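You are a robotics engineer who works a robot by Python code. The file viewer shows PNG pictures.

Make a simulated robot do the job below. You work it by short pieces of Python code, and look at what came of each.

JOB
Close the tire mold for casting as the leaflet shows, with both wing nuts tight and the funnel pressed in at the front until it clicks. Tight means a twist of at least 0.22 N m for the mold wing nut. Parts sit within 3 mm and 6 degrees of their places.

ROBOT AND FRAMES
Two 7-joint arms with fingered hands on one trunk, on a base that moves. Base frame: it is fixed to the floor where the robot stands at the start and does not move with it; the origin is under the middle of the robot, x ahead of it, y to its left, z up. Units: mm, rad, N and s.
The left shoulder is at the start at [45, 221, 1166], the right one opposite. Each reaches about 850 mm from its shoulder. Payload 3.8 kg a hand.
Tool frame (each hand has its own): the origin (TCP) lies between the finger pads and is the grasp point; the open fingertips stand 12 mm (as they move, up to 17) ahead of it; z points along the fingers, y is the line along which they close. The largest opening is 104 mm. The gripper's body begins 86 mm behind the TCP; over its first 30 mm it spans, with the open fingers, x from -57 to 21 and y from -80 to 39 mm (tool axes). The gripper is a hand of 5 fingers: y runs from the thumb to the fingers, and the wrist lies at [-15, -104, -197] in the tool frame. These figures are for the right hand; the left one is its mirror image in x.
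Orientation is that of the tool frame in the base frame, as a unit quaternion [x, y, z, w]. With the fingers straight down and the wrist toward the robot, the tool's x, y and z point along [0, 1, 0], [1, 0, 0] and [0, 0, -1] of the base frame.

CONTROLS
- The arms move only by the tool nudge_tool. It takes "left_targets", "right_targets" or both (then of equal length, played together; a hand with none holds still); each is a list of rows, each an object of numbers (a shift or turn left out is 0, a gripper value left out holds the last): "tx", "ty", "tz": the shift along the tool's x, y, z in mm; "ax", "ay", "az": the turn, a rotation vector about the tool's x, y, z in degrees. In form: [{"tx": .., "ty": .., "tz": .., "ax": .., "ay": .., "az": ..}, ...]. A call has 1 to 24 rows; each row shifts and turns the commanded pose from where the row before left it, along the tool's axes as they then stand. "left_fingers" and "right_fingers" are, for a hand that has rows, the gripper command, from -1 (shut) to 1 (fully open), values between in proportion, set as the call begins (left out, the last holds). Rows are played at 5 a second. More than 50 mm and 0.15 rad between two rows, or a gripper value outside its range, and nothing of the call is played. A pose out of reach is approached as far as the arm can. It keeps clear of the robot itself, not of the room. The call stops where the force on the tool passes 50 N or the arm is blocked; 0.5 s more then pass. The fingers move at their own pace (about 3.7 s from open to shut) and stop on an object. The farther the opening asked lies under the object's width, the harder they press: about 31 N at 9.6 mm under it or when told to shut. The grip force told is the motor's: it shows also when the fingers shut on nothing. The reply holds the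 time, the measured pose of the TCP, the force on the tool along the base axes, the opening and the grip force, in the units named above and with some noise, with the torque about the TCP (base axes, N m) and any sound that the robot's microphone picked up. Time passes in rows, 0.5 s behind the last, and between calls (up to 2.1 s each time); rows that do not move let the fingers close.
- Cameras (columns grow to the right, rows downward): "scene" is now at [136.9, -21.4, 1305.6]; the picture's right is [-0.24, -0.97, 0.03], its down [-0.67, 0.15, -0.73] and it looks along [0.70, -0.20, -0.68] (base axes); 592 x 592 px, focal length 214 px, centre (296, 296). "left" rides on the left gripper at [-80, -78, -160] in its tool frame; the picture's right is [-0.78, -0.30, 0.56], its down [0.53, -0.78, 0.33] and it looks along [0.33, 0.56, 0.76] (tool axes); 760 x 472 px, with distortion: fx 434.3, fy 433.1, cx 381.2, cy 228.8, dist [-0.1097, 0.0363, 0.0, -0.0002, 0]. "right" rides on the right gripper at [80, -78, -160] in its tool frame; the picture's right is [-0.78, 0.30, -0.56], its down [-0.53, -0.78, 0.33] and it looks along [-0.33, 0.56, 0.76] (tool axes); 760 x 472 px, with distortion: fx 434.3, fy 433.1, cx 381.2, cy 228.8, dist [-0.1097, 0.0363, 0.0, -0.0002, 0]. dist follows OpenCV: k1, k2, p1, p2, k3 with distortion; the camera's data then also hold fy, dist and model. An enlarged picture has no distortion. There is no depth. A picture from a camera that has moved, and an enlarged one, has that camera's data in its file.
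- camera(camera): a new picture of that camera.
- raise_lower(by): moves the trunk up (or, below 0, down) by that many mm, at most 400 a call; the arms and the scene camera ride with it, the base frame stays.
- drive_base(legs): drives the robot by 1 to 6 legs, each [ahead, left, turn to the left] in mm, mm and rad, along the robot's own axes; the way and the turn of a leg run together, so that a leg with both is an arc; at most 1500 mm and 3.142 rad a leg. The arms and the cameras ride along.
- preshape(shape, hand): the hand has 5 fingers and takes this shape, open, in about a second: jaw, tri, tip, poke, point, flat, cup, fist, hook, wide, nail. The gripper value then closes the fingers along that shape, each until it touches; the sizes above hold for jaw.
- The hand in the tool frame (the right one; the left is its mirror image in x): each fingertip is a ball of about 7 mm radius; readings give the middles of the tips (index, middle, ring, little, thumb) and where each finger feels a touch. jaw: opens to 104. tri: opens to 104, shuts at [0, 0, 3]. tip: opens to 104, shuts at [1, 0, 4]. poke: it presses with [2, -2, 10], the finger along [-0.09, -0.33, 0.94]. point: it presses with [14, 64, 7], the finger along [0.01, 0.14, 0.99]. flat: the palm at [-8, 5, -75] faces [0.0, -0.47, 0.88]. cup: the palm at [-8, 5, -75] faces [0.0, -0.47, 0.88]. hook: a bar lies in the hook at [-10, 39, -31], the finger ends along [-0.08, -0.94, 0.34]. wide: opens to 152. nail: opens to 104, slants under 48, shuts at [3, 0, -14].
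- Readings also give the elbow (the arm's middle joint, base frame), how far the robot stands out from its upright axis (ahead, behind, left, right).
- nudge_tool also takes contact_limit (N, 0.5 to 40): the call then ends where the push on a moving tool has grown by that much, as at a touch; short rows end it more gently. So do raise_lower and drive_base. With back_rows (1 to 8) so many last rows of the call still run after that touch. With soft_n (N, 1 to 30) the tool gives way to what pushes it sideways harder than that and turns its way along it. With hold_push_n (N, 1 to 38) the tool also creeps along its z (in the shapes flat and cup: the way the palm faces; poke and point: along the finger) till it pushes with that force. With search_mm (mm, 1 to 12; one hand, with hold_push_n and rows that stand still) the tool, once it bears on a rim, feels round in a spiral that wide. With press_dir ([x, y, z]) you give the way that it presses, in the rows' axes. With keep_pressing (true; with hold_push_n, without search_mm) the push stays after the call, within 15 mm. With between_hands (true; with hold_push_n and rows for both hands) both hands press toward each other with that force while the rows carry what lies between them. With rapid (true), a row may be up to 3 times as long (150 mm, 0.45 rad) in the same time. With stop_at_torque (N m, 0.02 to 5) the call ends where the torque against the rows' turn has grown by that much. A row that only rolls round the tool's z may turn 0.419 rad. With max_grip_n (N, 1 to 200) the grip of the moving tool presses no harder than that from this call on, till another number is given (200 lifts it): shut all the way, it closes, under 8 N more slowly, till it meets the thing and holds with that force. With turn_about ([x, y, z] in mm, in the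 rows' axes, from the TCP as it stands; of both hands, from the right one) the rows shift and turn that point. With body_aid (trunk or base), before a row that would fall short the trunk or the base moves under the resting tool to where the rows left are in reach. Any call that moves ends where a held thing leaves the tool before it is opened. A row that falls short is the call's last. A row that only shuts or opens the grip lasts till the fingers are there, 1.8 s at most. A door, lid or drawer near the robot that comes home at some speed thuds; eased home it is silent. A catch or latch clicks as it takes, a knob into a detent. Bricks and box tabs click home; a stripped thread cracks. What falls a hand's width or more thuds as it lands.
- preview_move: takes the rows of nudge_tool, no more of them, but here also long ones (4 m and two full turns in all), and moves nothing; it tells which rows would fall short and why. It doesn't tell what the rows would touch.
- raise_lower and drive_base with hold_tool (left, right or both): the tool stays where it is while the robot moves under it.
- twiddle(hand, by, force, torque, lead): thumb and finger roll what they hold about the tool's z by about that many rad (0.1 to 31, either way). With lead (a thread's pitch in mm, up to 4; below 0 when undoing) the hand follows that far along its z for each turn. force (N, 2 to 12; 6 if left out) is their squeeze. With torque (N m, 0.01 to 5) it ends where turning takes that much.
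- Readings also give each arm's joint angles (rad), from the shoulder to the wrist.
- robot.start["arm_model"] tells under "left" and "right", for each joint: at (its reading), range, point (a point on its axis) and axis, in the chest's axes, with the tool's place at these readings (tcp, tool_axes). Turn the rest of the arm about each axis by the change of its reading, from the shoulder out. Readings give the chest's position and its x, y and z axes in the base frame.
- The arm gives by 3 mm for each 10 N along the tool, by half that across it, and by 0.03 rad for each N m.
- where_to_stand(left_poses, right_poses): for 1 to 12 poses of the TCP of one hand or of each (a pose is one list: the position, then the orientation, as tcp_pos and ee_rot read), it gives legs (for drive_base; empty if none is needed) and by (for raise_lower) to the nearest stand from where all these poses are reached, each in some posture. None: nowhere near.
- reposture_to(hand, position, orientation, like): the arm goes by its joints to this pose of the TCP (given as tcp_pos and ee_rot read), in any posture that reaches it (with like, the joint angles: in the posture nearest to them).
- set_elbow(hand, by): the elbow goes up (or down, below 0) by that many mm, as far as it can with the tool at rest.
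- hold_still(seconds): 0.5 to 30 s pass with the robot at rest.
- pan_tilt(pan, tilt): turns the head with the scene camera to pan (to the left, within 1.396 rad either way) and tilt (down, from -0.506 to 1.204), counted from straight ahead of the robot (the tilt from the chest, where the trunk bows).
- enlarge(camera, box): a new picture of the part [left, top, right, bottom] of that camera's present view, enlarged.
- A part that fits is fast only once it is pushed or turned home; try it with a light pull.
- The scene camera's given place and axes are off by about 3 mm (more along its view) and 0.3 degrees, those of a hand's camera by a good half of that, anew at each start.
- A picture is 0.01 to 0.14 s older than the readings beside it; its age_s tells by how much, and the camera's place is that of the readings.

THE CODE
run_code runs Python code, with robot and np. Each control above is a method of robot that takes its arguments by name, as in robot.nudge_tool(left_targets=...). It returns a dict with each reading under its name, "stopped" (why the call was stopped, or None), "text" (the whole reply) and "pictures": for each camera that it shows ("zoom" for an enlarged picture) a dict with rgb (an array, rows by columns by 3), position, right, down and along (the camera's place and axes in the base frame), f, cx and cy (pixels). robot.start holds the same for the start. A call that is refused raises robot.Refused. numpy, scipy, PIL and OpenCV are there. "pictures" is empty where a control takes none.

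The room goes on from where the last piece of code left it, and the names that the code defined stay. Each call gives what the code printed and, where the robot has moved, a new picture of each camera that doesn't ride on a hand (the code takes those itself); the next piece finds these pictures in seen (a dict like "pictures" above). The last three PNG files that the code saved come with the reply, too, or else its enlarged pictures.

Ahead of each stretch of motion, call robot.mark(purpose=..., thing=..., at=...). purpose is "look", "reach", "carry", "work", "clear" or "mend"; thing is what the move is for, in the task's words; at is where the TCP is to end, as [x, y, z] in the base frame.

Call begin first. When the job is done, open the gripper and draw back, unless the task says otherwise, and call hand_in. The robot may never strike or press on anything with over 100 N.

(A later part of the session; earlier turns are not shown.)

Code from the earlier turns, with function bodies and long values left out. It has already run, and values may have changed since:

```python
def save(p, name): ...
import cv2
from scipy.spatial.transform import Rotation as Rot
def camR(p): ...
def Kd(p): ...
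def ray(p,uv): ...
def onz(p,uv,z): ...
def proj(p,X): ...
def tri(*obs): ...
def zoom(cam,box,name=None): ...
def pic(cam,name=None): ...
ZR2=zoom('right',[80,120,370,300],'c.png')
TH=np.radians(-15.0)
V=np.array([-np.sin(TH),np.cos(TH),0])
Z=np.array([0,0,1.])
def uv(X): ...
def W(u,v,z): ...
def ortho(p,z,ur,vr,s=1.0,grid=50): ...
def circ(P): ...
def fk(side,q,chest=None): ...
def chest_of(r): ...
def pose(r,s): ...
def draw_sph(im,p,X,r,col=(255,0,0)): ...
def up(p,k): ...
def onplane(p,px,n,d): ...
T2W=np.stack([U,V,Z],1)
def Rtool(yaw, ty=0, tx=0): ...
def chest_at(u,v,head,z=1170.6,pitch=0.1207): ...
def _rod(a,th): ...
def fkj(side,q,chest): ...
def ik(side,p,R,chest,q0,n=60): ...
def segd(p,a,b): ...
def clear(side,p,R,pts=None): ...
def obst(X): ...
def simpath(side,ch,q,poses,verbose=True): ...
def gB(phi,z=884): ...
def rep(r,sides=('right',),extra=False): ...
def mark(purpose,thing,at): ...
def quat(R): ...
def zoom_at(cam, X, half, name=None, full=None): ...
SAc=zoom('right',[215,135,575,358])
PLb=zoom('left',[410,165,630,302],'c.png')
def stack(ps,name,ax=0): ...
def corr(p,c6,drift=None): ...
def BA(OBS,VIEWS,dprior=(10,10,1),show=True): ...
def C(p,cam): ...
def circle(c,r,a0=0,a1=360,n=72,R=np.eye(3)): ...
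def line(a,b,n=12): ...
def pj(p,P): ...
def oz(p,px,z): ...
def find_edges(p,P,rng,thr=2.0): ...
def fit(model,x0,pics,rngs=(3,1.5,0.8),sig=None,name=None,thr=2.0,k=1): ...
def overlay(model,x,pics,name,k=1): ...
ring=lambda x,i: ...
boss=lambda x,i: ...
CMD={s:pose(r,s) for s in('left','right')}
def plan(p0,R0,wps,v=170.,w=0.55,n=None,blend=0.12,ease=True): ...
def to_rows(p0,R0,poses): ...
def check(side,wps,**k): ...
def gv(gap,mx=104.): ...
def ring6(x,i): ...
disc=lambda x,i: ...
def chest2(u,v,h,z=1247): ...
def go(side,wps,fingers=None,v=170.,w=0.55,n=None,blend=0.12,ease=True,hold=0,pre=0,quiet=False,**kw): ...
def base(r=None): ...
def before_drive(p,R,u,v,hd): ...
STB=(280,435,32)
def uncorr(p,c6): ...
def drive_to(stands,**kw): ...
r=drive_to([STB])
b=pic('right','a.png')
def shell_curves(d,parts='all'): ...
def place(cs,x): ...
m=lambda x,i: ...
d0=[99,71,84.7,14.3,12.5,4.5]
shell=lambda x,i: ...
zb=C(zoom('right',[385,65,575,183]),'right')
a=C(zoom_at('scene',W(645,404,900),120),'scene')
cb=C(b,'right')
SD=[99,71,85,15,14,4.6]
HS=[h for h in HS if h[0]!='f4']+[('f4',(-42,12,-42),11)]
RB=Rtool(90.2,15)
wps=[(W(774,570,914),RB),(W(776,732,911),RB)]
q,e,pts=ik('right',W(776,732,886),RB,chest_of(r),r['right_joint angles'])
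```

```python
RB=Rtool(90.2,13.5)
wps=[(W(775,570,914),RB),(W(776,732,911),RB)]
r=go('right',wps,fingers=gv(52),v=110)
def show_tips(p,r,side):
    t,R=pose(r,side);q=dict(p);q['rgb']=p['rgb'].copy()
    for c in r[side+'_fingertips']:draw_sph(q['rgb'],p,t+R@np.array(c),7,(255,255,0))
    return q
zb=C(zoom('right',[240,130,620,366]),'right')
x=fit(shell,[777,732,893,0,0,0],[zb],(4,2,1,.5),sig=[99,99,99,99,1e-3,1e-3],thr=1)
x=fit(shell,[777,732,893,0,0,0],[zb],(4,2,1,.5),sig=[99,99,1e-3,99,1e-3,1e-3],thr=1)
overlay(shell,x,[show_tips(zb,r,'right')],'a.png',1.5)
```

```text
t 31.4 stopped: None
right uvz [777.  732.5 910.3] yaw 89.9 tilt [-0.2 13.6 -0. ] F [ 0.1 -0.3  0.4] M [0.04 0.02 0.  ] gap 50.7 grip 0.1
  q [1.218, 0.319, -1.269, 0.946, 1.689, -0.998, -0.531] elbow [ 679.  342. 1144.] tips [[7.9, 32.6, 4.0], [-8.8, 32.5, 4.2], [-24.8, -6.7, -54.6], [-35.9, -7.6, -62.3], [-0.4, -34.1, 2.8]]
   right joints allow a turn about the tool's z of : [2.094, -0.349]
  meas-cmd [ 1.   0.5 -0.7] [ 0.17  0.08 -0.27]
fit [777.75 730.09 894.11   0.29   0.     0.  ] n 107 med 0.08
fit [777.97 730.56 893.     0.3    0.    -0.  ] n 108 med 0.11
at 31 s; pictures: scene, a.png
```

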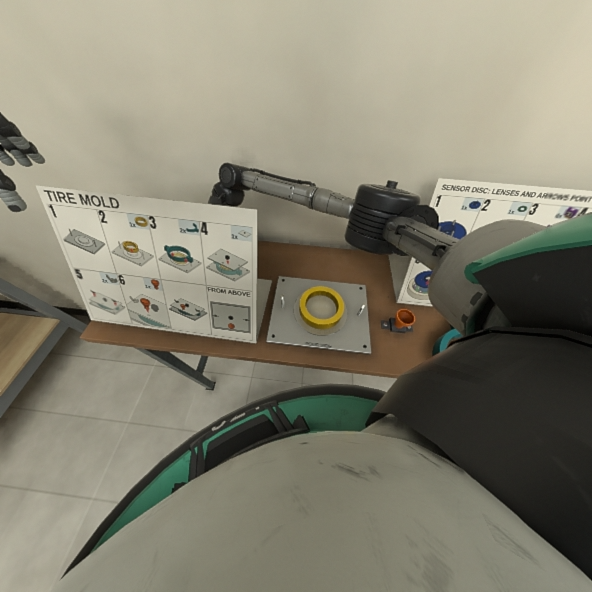

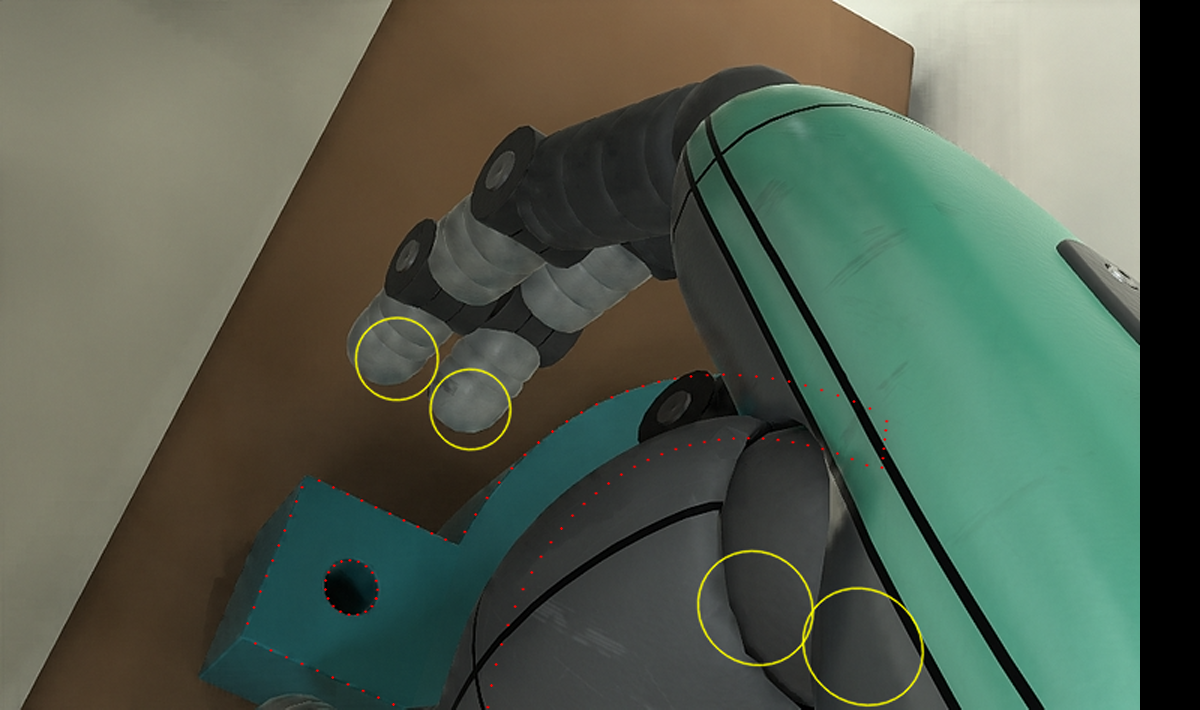

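```python
p=CMD['right'][0]+W(-0.9,-1.4,0);p[2]=887
r=go('right',[(p,RB,50)],fingers=gv(44),quiet=True);print(uv(r['right_tcp_pos']),r['right_ft_force'],r.get('right_touch'))
if not r['stopped'] and not r.get('right_touch'):
    r=go('right',[],fingers=gv(18),hold=3)
zb=C(zoom('right',[240,160,620,396]),'right')
x=fit(shell,[777.9,730.4,893,0,0,0],[zb],(4,2,1,.5),sig=[99,99,99,99,3,3],thr=1)
overlay(shell,x,[show_tips(zb,r,'right')],'a.png',1.5)
```

```text
[774.47 730.33 886.6 ] [0.3, 0.9, -0.1] None
t 34.3 stopped: None
right uvz [774.7 730.1 886.4] yaw 89.9 tilt [-0.2 13.6 -0. ] F [ 0.2  0.5 -0.5] M [ 0.03  0.02 -0.03] gap 24.1 grip 20.9
  q [1.178, 0.302, -1.264, 0.909, 1.684, -0.97, -0.572] elbow [ 671.  344. 1131.] tips [[8.0, 20.5, 4.0], [-8.0, 20.4, 4.6], [-24.5, -5.5, -64.1], [-37.6, -6.7, -69.7], [-0.1, -18.0, 1.6]]
   left_mean force : [0.25, 0.02, 0.23]
   right_mean force : [0.03, 0.26, 0.01]
   right_touch : [[8.2, 15.4, 4.2], [-8.0, 16.3, 4.4], None, None, [-0.1, -14.2, 1.8]]
   right joints allow a turn about the tool's z of : [2.094, -0.349]
  meas-cmd [-0.4 -0.5 -0.6] [ 0.17  0.08 -0.27]
fit [778.75 731.92 895.03  -0.03  -0.87   1.2 ] n 100 med 0.13
at 34 s; pictures: scene, a.png
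```

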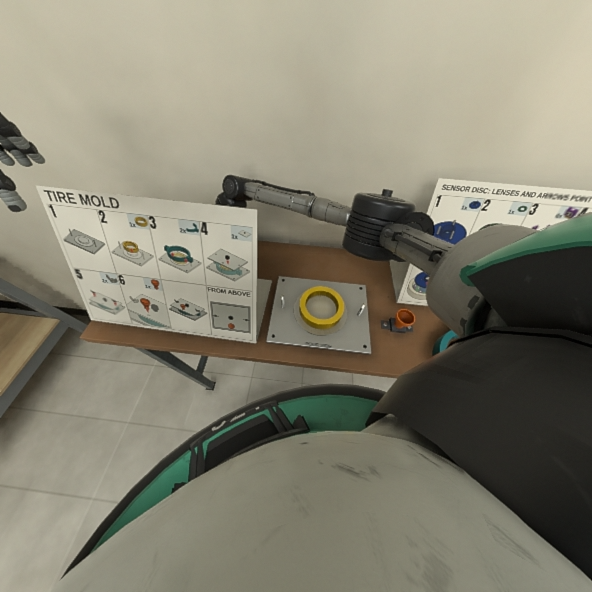

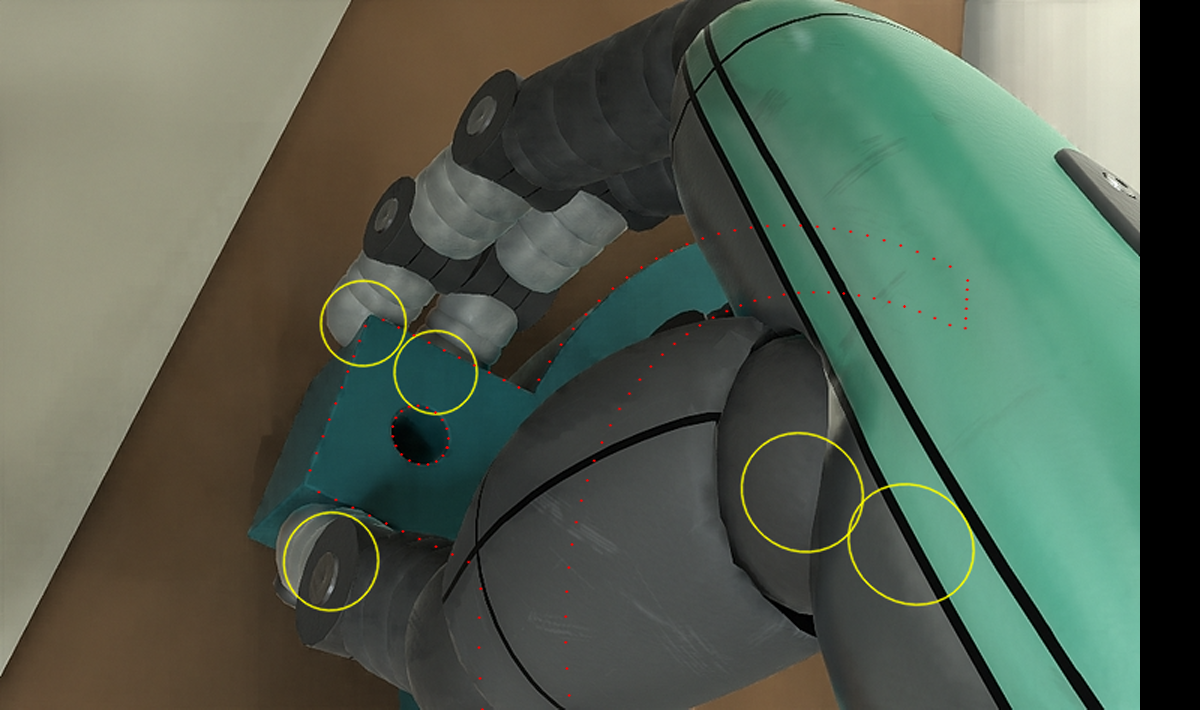

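```python
mark('carry','shell half',W(646,506,900))
r=go('right',[(CMD['right'][0]+W(-3,0,22),RB,35)],fingers=gv(14))
zb=C(zoom('right',[240,160,620,396]),'right')
x=fit(shell,[775,731,915,0,0,0],[zb],(4,2,1,.5),sig=[99,99,99,99,6,6],thr=1)
overlay(shell,x,[show_tips(zb,r,'right')],'a.png',1.5)
zl=C(zoom('left',[540,80,760,217]),'left')
x=fit(shell,[775,731,915,0,0,0],[zl],(6,4,2,1,.5),sig=[99,99,1,99,6,6],thr=1,name='b.png')
```

```text
t 36.0 stopped: None
right uvz [772.5 730.1 908.8] yaw 89.9 tilt [-0.2 13.6 -0. ] F [ 0.5 -0.2 -0.8] M [ 0.05 -0.01  0.  ] gap 23.3 grip 30.8
  q [1.203, 0.335, -1.258, 0.981, 1.669, -0.995, -0.513] elbow [ 676.  338. 1137.] tips [[8.9, 18.8, 3.6], [-9.8, 19.3, 2.6], [-23.8, -3.8, -65.8], [-36.2, -4.6, -70.2], [0.7, -19.4, 1.8]]
   right_touch : [[8.8, 15.5, 3.5], [-10.2, 15.1, 3.5], None, None, [0.2, -14.8, 2.4]]
   right joints allow a turn about the tool's z of : [2.094, -0.349]
  meas-cmd [ 0.4 -0.5 -0.2] [ 0.17  0.08 -0.27]
fit [778.44 734.66 900.22   1.51   5.58  -2.58] n 89 med 0.15
fit [778.53 726.31 914.97   3.56  -1.53   3.72] n 65 med 0.18
at 36 s; pictures: scene, a.png, b.png
```

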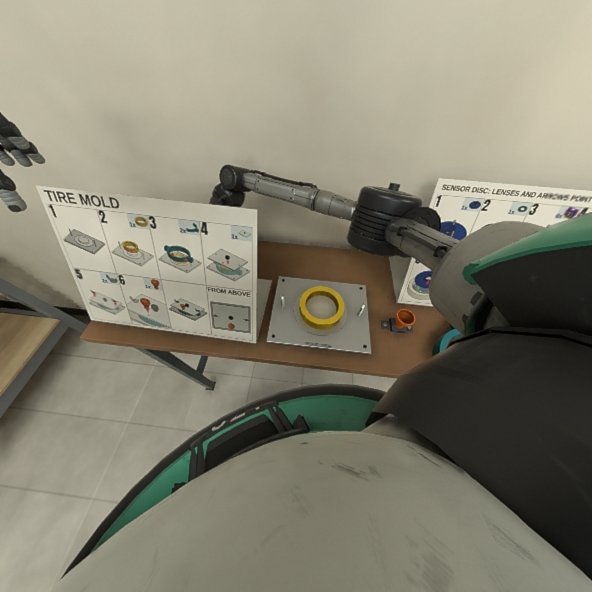

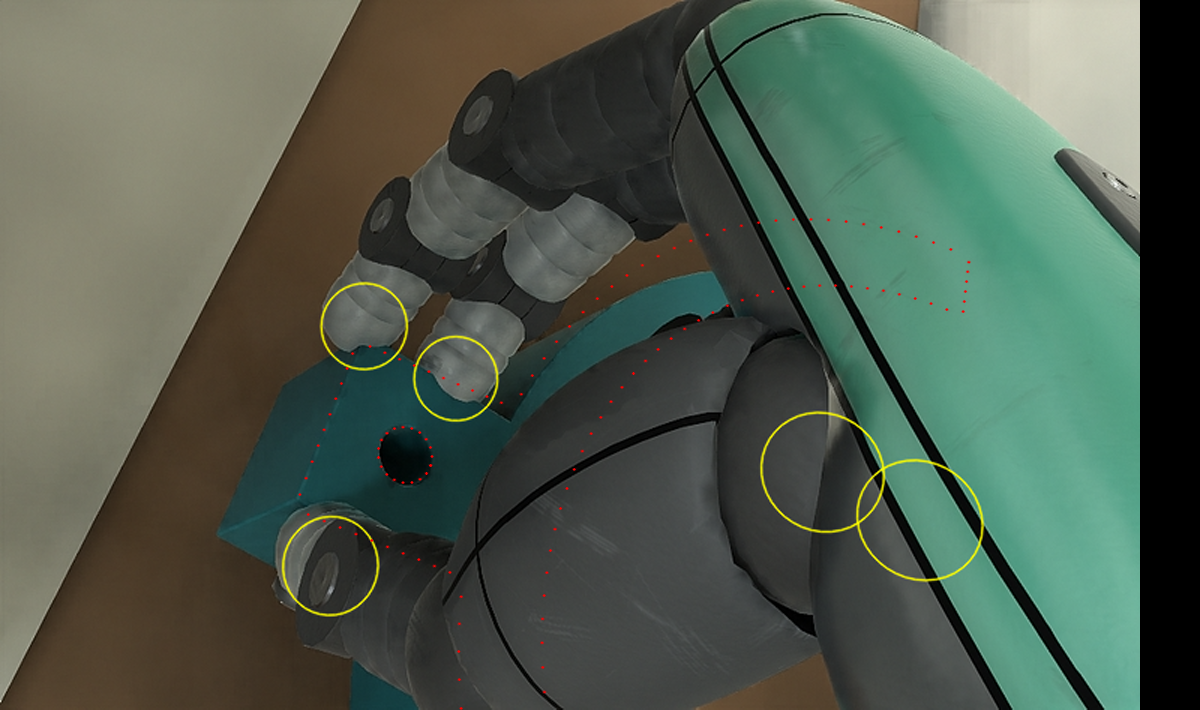

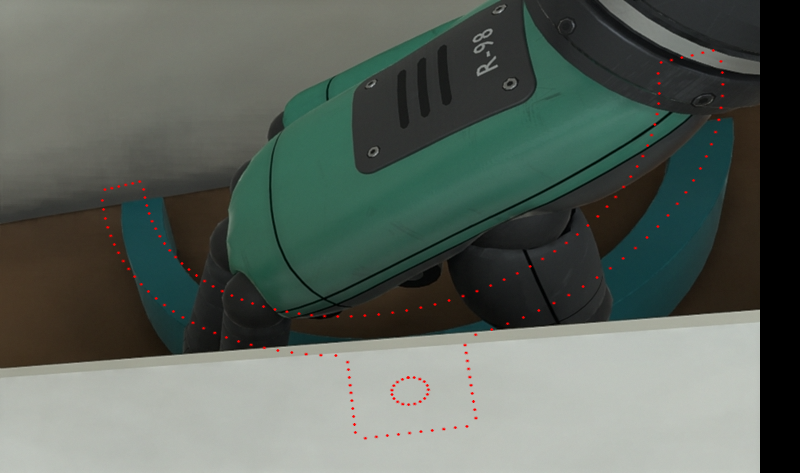

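```python
def lugc(d=None):
    D,Ri,Ro,w,e,rh=SD;xj=D-np.sqrt(Ro**2-w**2)
    return [circle([0,0,0],rh,n=20),line([-e,-w,0],[-e,w,0],10),line([-e,-w,-32],[-e,w,-32],10),line([-e,w,0],[-e,w,-32],10),line([-e,-w,0],[-e,-w,-32],10),circle([D,0,0],Ro,135,168,16)]
m=lambda x,i:place(lugc(),x)
x=fit(m,[776,731,907,0,0,8],[zb],(4,3,2,1,.5),sig=[99,99,99,99,9,9],thr=.7,name='a.png',k=1.5)
m2=lambda x,i:place([circle([99,0,0],71,93,135,15),circle([99,0,0],85,93,135,15),circle([99,0,0],71,225,255,15),circle([99,0,0],85,225,267,15),line([99,71,0],[99,85,0],6)],x)
x2=fit(m2,[776,731,907,0,0,8],[zl],(6,4,2,1,.5),sig=[99,99,5,99,9,9],thr=1,name='b.png')
print(r['right_ft_force'],r['right_moment'])
```

```text
fit [776.51 730.72 908.84  -1.62   0.79   8.84] n 76 med 0.05
fit [775.01 730.15 907.18  -1.08   0.19   9.06] n 63 med 0.03
[0.4, -0.3, -0.8] [0.05, -0.02, 0.0]
at 36 s; pictures: a.png, b.png
```

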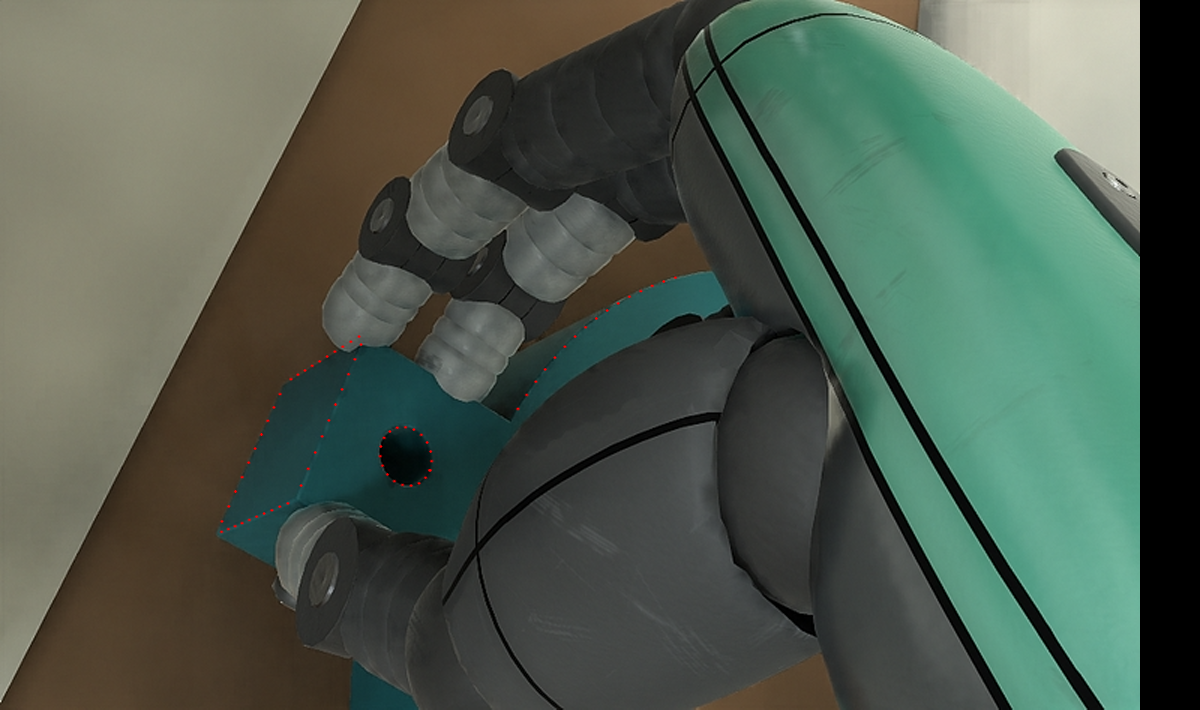

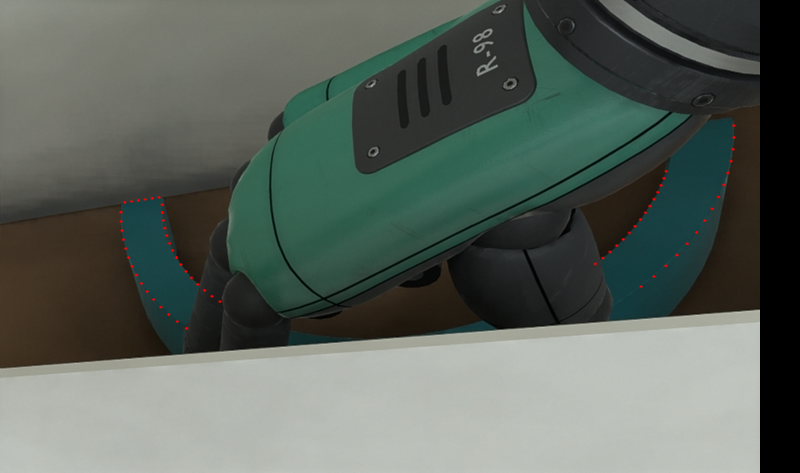

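```python
p0=CMD['right'][0];print(uv(p0))
wps=[(W(775,715,899.5),RB,40),(W(777,400,899.5),RB)]
check('right',wps,v=95)
mark('mend','shell half',W(777,400,893))
r=go('right',wps+[(W(777,400,893),RB,25)],v=95)
a=C(zoom_at('scene',W(810,400,890),120),'scene');zb=C(zoom('right',[240,160,620,396]),'right')
x=fit(m,[781,400,893,0,0,0],[zb],(4,3,2,1,.5),sig=[99,99,99,99,9,9],thr=.7)
overlay(shell,x,[a,zb],'a.png')
```

```text
[772.1 730.6 909. ]
rows 20 max step 19.0 mm 0.000 rad ik 0.001 [ 0.84  1.33 -1.13  1.71  2.02 -0.96 -0.87] [(('wrist', 'wall'), 20), (('fore', 'leaf2'), 22), (('cam', 'leaf1'), 25), (('cam', 'leaf1s'), 33), (('fl', 'wall'), 38)]
['every row is in reach', 'right fingertips at the last pose, as now bent (base frame): [[850.0, 206.0, 898.0], [868.0, 201.0, 894.0], [892.0, 170.0, 958.0], [904.0, 166.0, 959.0], [849.0, 166.0, 897.0]]']
t 40.7 stopped: None
right uvz [777.1 398.2 894.4] yaw 89.9 tilt [-0.2 13.3 -0. ] F [0.3 0.6 0.2] M [-0.   -0.11  0.03] gap 23.0 grip 30.2
  q [0.827, 1.328, -1.126, 1.707, 2.028, -0.942, -0.888] elbow [ 624.   63. 1186.] tips [[8.3, 20.0, 4.2], [-8.7, 20.4, 3.1], [-23.8, -3.8, -65.8], [-36.2, -4.6, -70.2], [-0.7, -18.5, 2.7]]
   right_touch : [[8.3, 15.0, 2.0], [-9.6, 15.1, 2.3], None, None, [-1.1, -13.7, 2.1]]
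   right joints allow a turn about the tool's z of : [3.316, -2.443]
  meas-cmd [ 0.1 -1.8  1.4] [ 0.21 -0.15 -0.26]
fit [781.78 398.55 893.69   1.87   0.11  -0.12] n 75 med 0.06
at 41 s; pictures: scene, a.png
```

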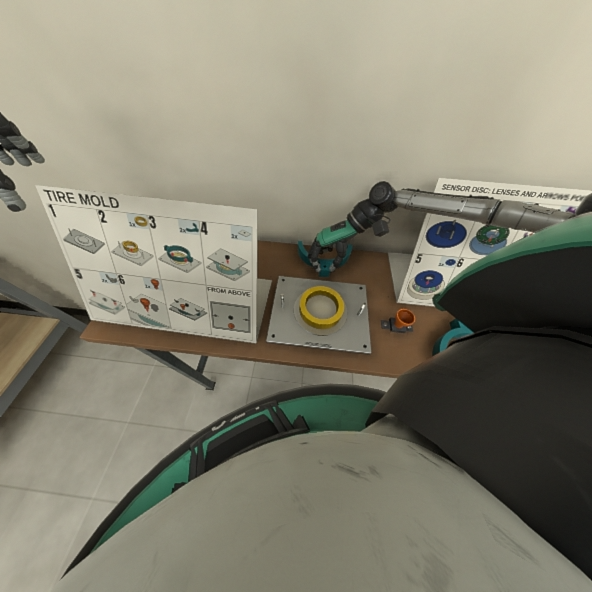

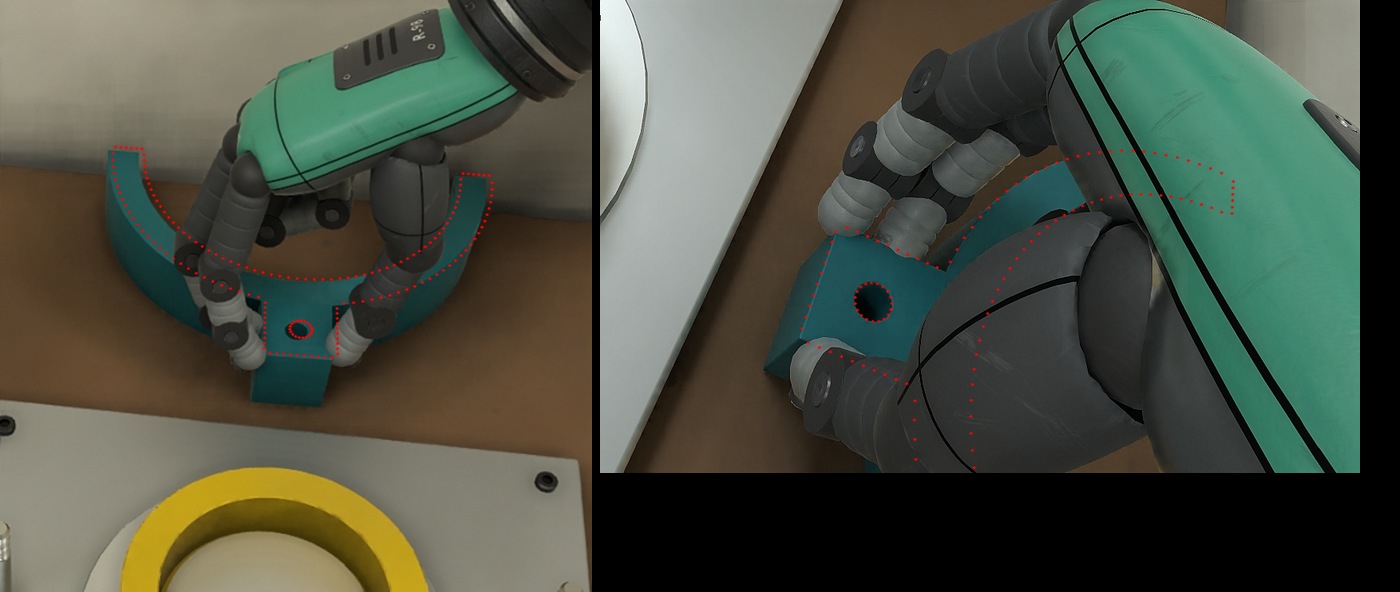

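```python
xs=fit(shell,x,[a],(3,2,1,.5),sig=[99,99,1e-3,99,1e-3,1e-3],thr=1)
Rc=Rtool(1.9,0,-6);pc=W(781.5+6.8,399.3+0.2,886)
p0=CMD['right'][0]
wps=[(p0+20*Z,RB,70),(pc+27*Z,Rc),(pc+20*Z,Rc,50)]
check('right',wps)
mark('mend','shell half',pc)
r=go('right',wps,fingers=gv(60),pre=1)
a=C(zoom_at('scene',W(810,400,890),120),'scene');zb=C(zoom('right',[140,100,620,398]),'right')
x=fit(shell,[781.8,399,893,1.9,0,0],[zb],(4,3,2,1,.5),sig=[99,99,99,99,1e-3,1e-3],thr=.7)
overlay(shell,x,[a,show_tips(zb,r,'right')],'a.png')
```

```text
fit [780.36 400.51 893.69   2.07   0.11  -0.12] n 169 med 0.08
rows 18 max step 8.7 mm 0.107 rad ik 0.001 [ 0.77  1.3  -1.21  2.27  0.33 -1.37  1.67] [(('wrist', 'wall'), 20), (('fore', 'leaf2'), 22), (('cam', 'leaf1'), 40), (('k4', 'wall'), 47), (('palm', 'wall'), 56)]
['every row is in reach', 'right fingertips at the last pose, as now bent (base frame): [[887.0, 184.0, 904.0], [883.0, 167.0, 905.0], [849.0, 159.0, 971.0], [845.0, 147.0, 975.0], [847.0, 184.0, 902.0]]']
t 45.9 stopped: None
right uvz [788.6 397.9 905. ] yaw 1.7 tilt [-6.1 -0.   0. ] F [-0.1  1.2  0.3] M [-0.03 -0.01 -0.03] gap 60.0 grip 0.0
  q [0.815, 1.314, -1.255, 2.274, 0.344, -1.36, 1.679] elbow [ 625.   62. 1179.] tips [[9.4, 37.6, 3.4], [-8.7, 36.9, 3.9], [-25.0, -7.5, -55.5], [-36.7, -9.2, -61.7], [0.6, -37.2, 3.2]]
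   right joints allow a turn about the tool's z of : [1.396, -1.047]
  meas-cmd [ 0.3 -1.6 -1. ] [-0.02 -0.12 -0.15]
fit [781.73 399.61 894.09   2.05   0.     0.  ] n 172 med 0.07
at 46 s; pictures: scene, a.png
```

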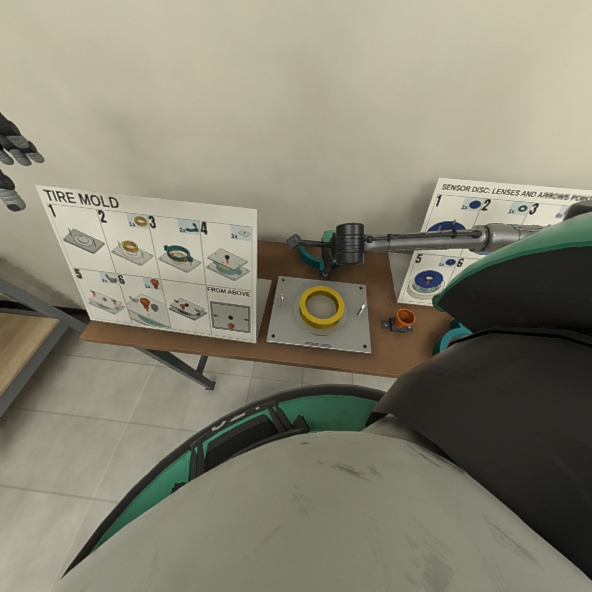

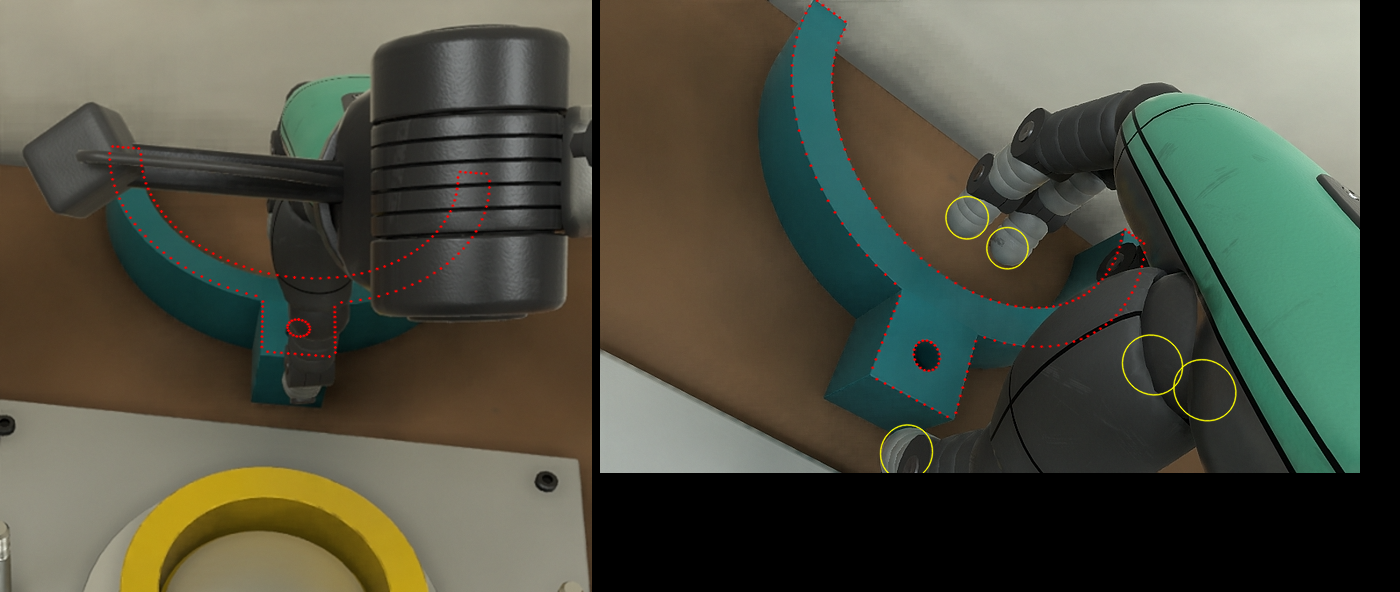

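```python
pc=pc+W(0,2.2,0.3)
r=go('right',[(pc,Rc,45)],quiet=True);print(uv(r['right_tcp_pos']),r['right_ft_force'],r.get('right_touch'))
if not r['stopped'] and not r.get('right_touch'):
    r=go('right',[],fingers=gv(28),hold=4,max_grip_n=18)
zb=C(zoom('right',[140,100,620,398]),'right')
x=fit(shell,[781.8,399.6,893,2,0,0],[zb],(4,3,2,1,.5),sig=[99,99,99,99,3,3],thr=.7)
overlay(shell,x,[show_tips(zb,r,'right')],'a.png',1.5)
```

```text
[788.73 400.07 887.8 ] [-0.3, -0.8, 4.1] [None, None, None, None, [3.1, -43.5, 10.2]]
fit [783.29 398.88 891.04   3.64   2.27  -0.61] n 155 med 0.12
at 47 s; pictures: scene, a.png
```

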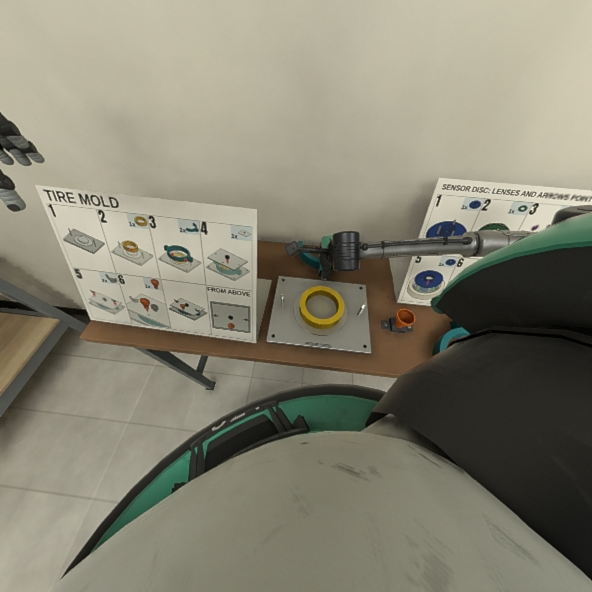

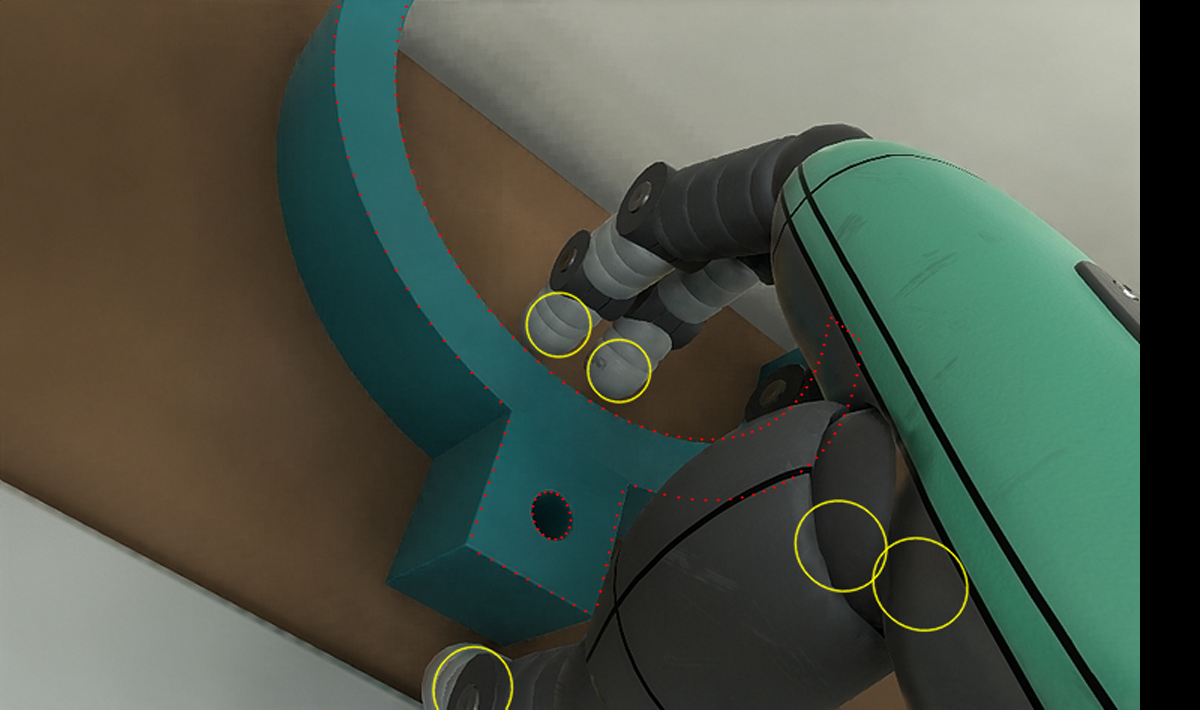

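```python
r=go('right',[],fingers=gv(28),hold=5,max_grip_n=18)
zb=C(zoom('right',[140,100,620,398]),'right')
def teal_mask(p,dil=5):
    h=cv2.cvtColor(p['rgb'],cv2.COLOR_RGB2HSV);m=((h[...,0]>86)&(h[...,0]<100)&(h[...,1]>90)).astype(np.uint8)
    m=cv2.morphologyEx(m,cv2.MORPH_OPEN,np.ones((3,3)));return cv2.dilate(m,np.ones((2*dil+1,2*dil+1)))>0
def shell_c(x,i):
    D,Ri,Ro,w,e,rh=SD;xj=D-np.sqrt(Ro**2-w**2)
    return place([circle([D,0,0],Ri,93,195,40),circle([D,0,0],Ro,93,168,28),line([D,Ri,0],[D,Ro,0],6),line([-e,w,0],[xj,w,0],10),line([-e,-w,0],[xj,-w,0],10),line([-e,-w,0],[-e,w,0],10),circle([0,0,0],rh,n=20),line([-e,w,-32],[xj,w,-32],10),line([-e,-5,-32],[-e,w,-32],8),circle([D,0,-32],Ro,125,168,14)],x)
x=fit(shell_c,[781.8,399.6,893,2,0,0],[zb],(3,2,1,.5),sig=[99,99,99,99,3,3],thr=.7)
overlay(shell_c,x,[show_tips(zb,r,'right')],'a.png',1.5)
def inhand(x,r,side):
    t,R=pose(r,side);Ro=T2W@Rot.from_rotvec(np.radians([x[4],x[5],0])).as_matrix()@Rot.from_euler('z',x[3],degrees=True).as_matrix()
    return R.T@(W(*x[:3])-t),R.T@Ro
print(inhand(x,r,'right')[0])
```

```text
t 48.9 stopped: None
right uvz [788.2 401.5 886.9] yaw 2.0 tilt [-5.8  0.1 -0. ] F [-0.3  0.5  0.5] M [ 0.01  0.01 -0.01] gap 35.4 grip 17.9
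  q [0.785, 1.281, -1.274, 2.232, 0.297, -1.339, 1.698] elbow [ 628.   68. 1168.] tips [[9.1, 24.0, 4.1], [-8.2, 25.6, 2.8], [-24.5, -6.1, -64.0], [-37.2, -6.2, -69.5], [0.0, -27.5, 2.8]]
   left_mean force : [-0.12, 0.14, -0.09]
   right_mean force : [0.21, 0.22, 0.94]
   right_touch : [[10.8, 21.2, 4.0], [-9.8, 19.7, 3.1], None, None, [0.3, -21.2, 3.1]]
   right joints allow a turn about the tool's z of : [1.571, -1.047]
  meas-cmd [-0.1 -0.2  0.6] [0.08 0.22 0.1 ]
fit [779.9  399.32 893.05   2.57  -0.33  -0.33] n 144 med 0.06
[-1.87 -7.76 -6.96]
at 49 s; pictures: scene, a.png
```

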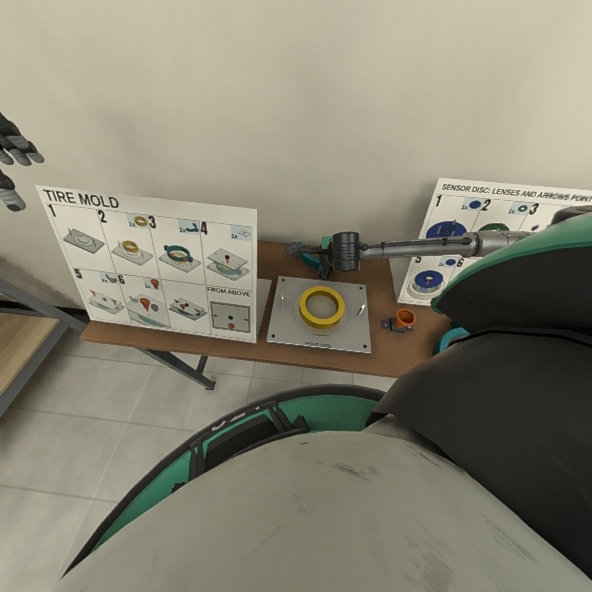

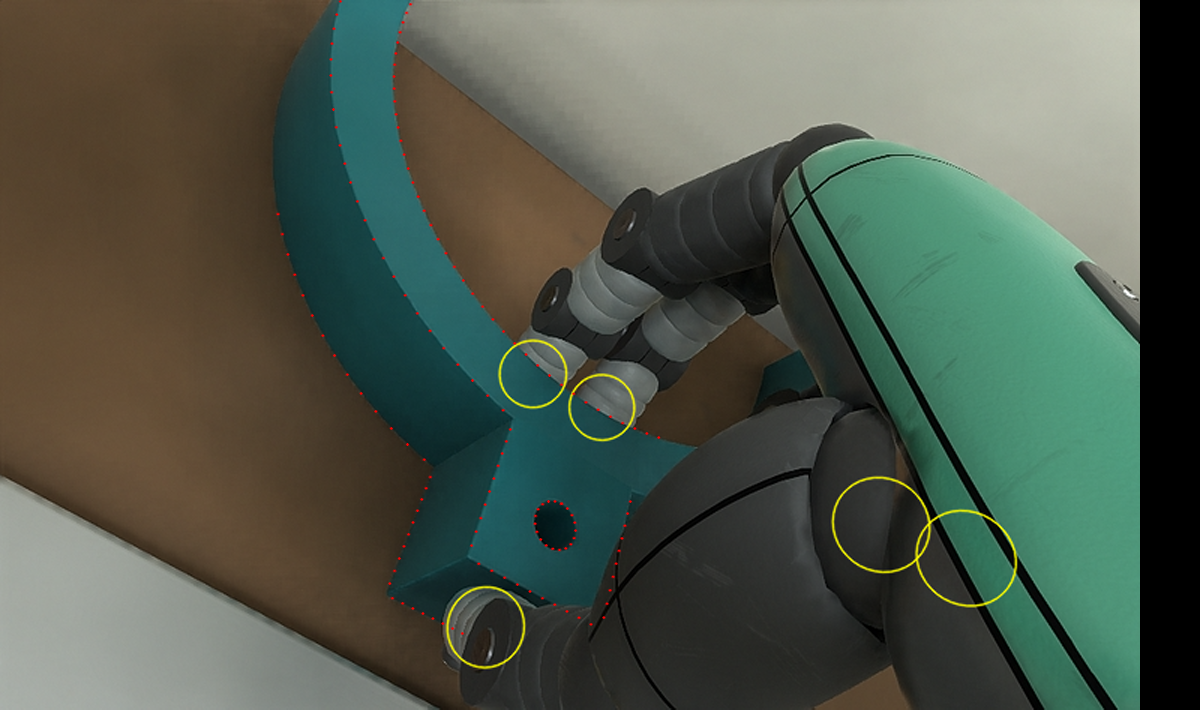

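```python
mark('carry','shell half',W(646,313,899))
r=go('right',[(pc+20*Z,Rc,40)])
zb=C(zoom('right',[140,100,620,398]),'right')
x0=x.copy();x0[2]+=20
x=fit(shell_c,x0,[zb],(4,3,2,1,.5),sig=[99,99,99,99,9,9],thr=.7)
overlay(shell_c,x,[show_tips(zb,r,'right')],'a.png',1.5)
print(inhand(x,r,'right')[0])
```

```text
t 50.2 stopped: None
right uvz [789.3 400.9 904.7] yaw 2.1 tilt [-5.9  0.1 -0. ] F [ 0.6 -0.3 -1.6] M [0.02 0.04 0.01] gap 35.5 grip 17.8
  q [0.808, 1.304, -1.244, 2.269, 0.346, -1.363, 1.672] elbow [ 629.   64. 1175.] tips [[9.1, 24.0, 4.1], [-8.2, 25.6, 2.8], [-25.3, -3.7, -65.7], [-36.9, -5.8, -69.8], [0.0, -27.5, 2.8]]
   right_touch : [[10.2, 20.5, 3.4], [-10.0, 19.9, 2.2], None, None, [0.6, -22.7, 3.1]]
   right joints allow a turn about the tool's z of : [1.396, -1.047]
  meas-cmd [ 1.  -0.8 -1.6] [0.1  0.06 0.17]
fit [779.02 400.   914.3    2.56  -0.8   -0.34] n 145 med 0.06
[ -0.46  -9.3  -10.63]
at 50 s; pictures: scene, a.png
```

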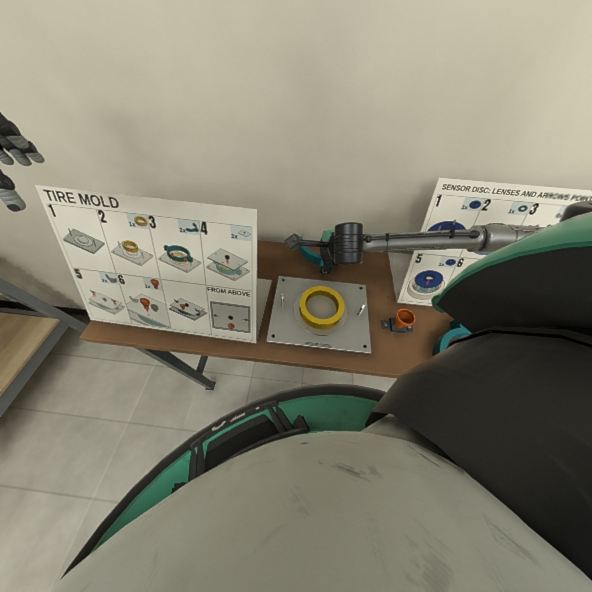

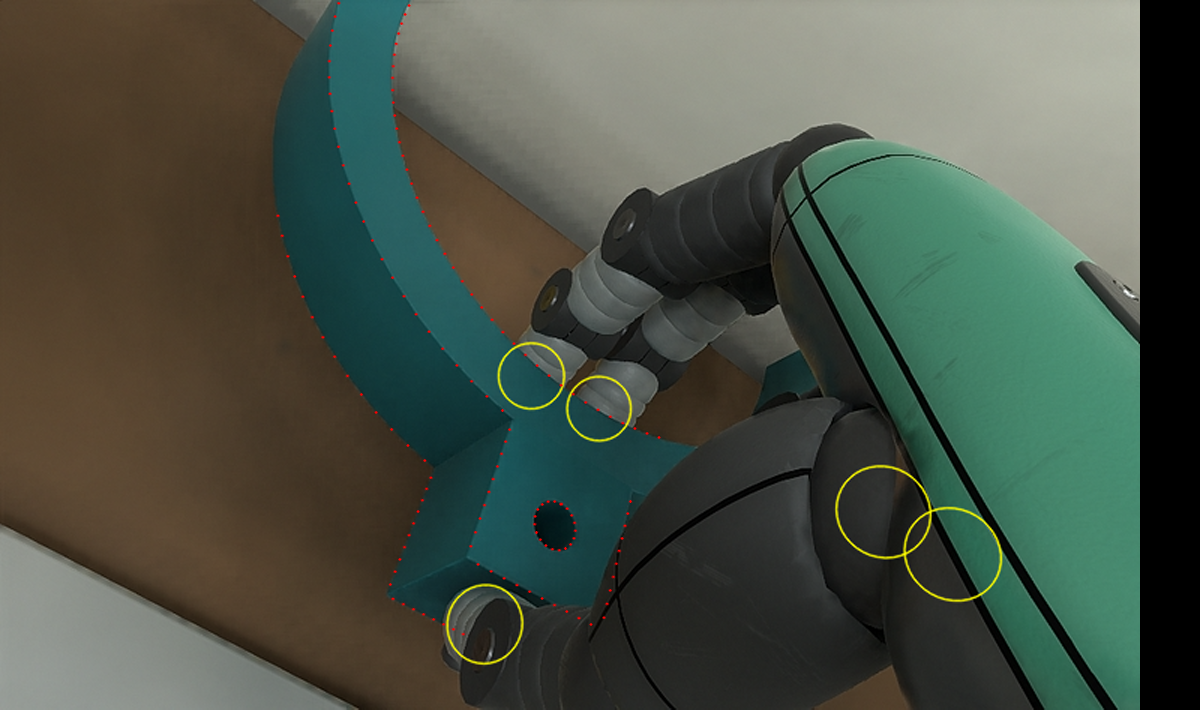

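```python
offB=np.array([-1.4,-8.2,-8.0])
Rq=Rtool(89.6,0,-6);pq=W(645.5,306.3,966)-Rq@offB
wps=[(W(772,395,955),Rtool(5,0,-6),110),(W(735,365,972),Rtool(28,0,-6)),(pq+12*Z,Rq),(pq,Rq,40)]
check('right',wps,v=130)
r=go('right',wps,v=130)
a=C(zoom_at('scene',W(645,370,920),130),'scene');zb=C(zoom('right',[0,100,600,472]),'right')
x=fit(shell_c,[645.5,306.3,966,90,0,0],[zb],(4,3,2,1,.5),sig=[99,99,99,99,9,9],thr=.7)
overlay(shell,x,[a,zb],'a.png',1.3)
```

```text
rows 19 max step 20.8 mm 0.106 rad ik 0.067 [ 1.06  2.09 -1.54  2.44  2.2  -0.56 -1.21] [(('cam', 'leaf1'), 39), (('f1', 'wall'), 71), (('k1', 'wall'), 88), (('k4', 'wall'), 94), (('fl2', 'leaf2'), 111)]
['right hand would fall short: row 6, 7, 8, 9, 10, 11, 12, 13, 15 (row 6: joint 4 at its end (1 is at the shoulder); short by 13.0 mm and 0.105 rad; another posture of the arm reaches the last pose; with body_aid the robot looks for a place from which the rows are in reach)', 'right fingertips at the last pose, as now bent (base frame): [[702.0, 163.0, 957.0], [719.0, 158.0, 958.0], [725.0, 119.0, 1023.0], [736.0, 114.0, 1027.0], [697.0, 111.0, 952.0]]']
t 51.8 stopped: None
right uvz [753.2 376.7 963.3] yaw 18.7 tilt [-5.7 -0.   0. ] F [ 0.7  0.7 -0.8] M [-0.02  0.08  0.  ] gap 35.4 grip 17.4
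  q [0.829, 1.642, -1.183, 2.508, 0.49, -1.084, 1.456] elbow [ 582.   14. 1250.] tips [[9.1, 24.0, 4.1], [-8.4, 24.3, 2.5], [-25.3, -3.7, -65.7], [-36.9, -5.8, -69.8], [0.0, -27.5, 2.8]]
   right_touch : [[9.9, 20.6, 3.8], [-10.0, 19.9, 3.0], None, None, [0.8, -21.5, 3.1]]
   right hand out of reach, approached as far as the arm can : row 6 (row 6: joint 4 at its end (1 is at the shoulder); short by 12.0 mm and 0.087 rad)
   right joints allow a turn about the tool's z of : [1.571, -0.698]
  meas-cmd [109.   61.4   4.4] [ -0.29   0.18 -70.95]
numpy/_core/fromnumeric.py:3860: RuntimeWarning: Mean of empty slice.
  return _methods._mean(a, axis=axis, dtype=dtype,
numpy/_core/_methods.py:144: RuntimeWarning: invalid value encountered in scalar divide
  ret = ret.dtype.type(ret / rcount)
fit [645.5 306.3 966.   90.    0.    0. ] n 0 med nan
at 52 s; pictures: scene, a.png
```

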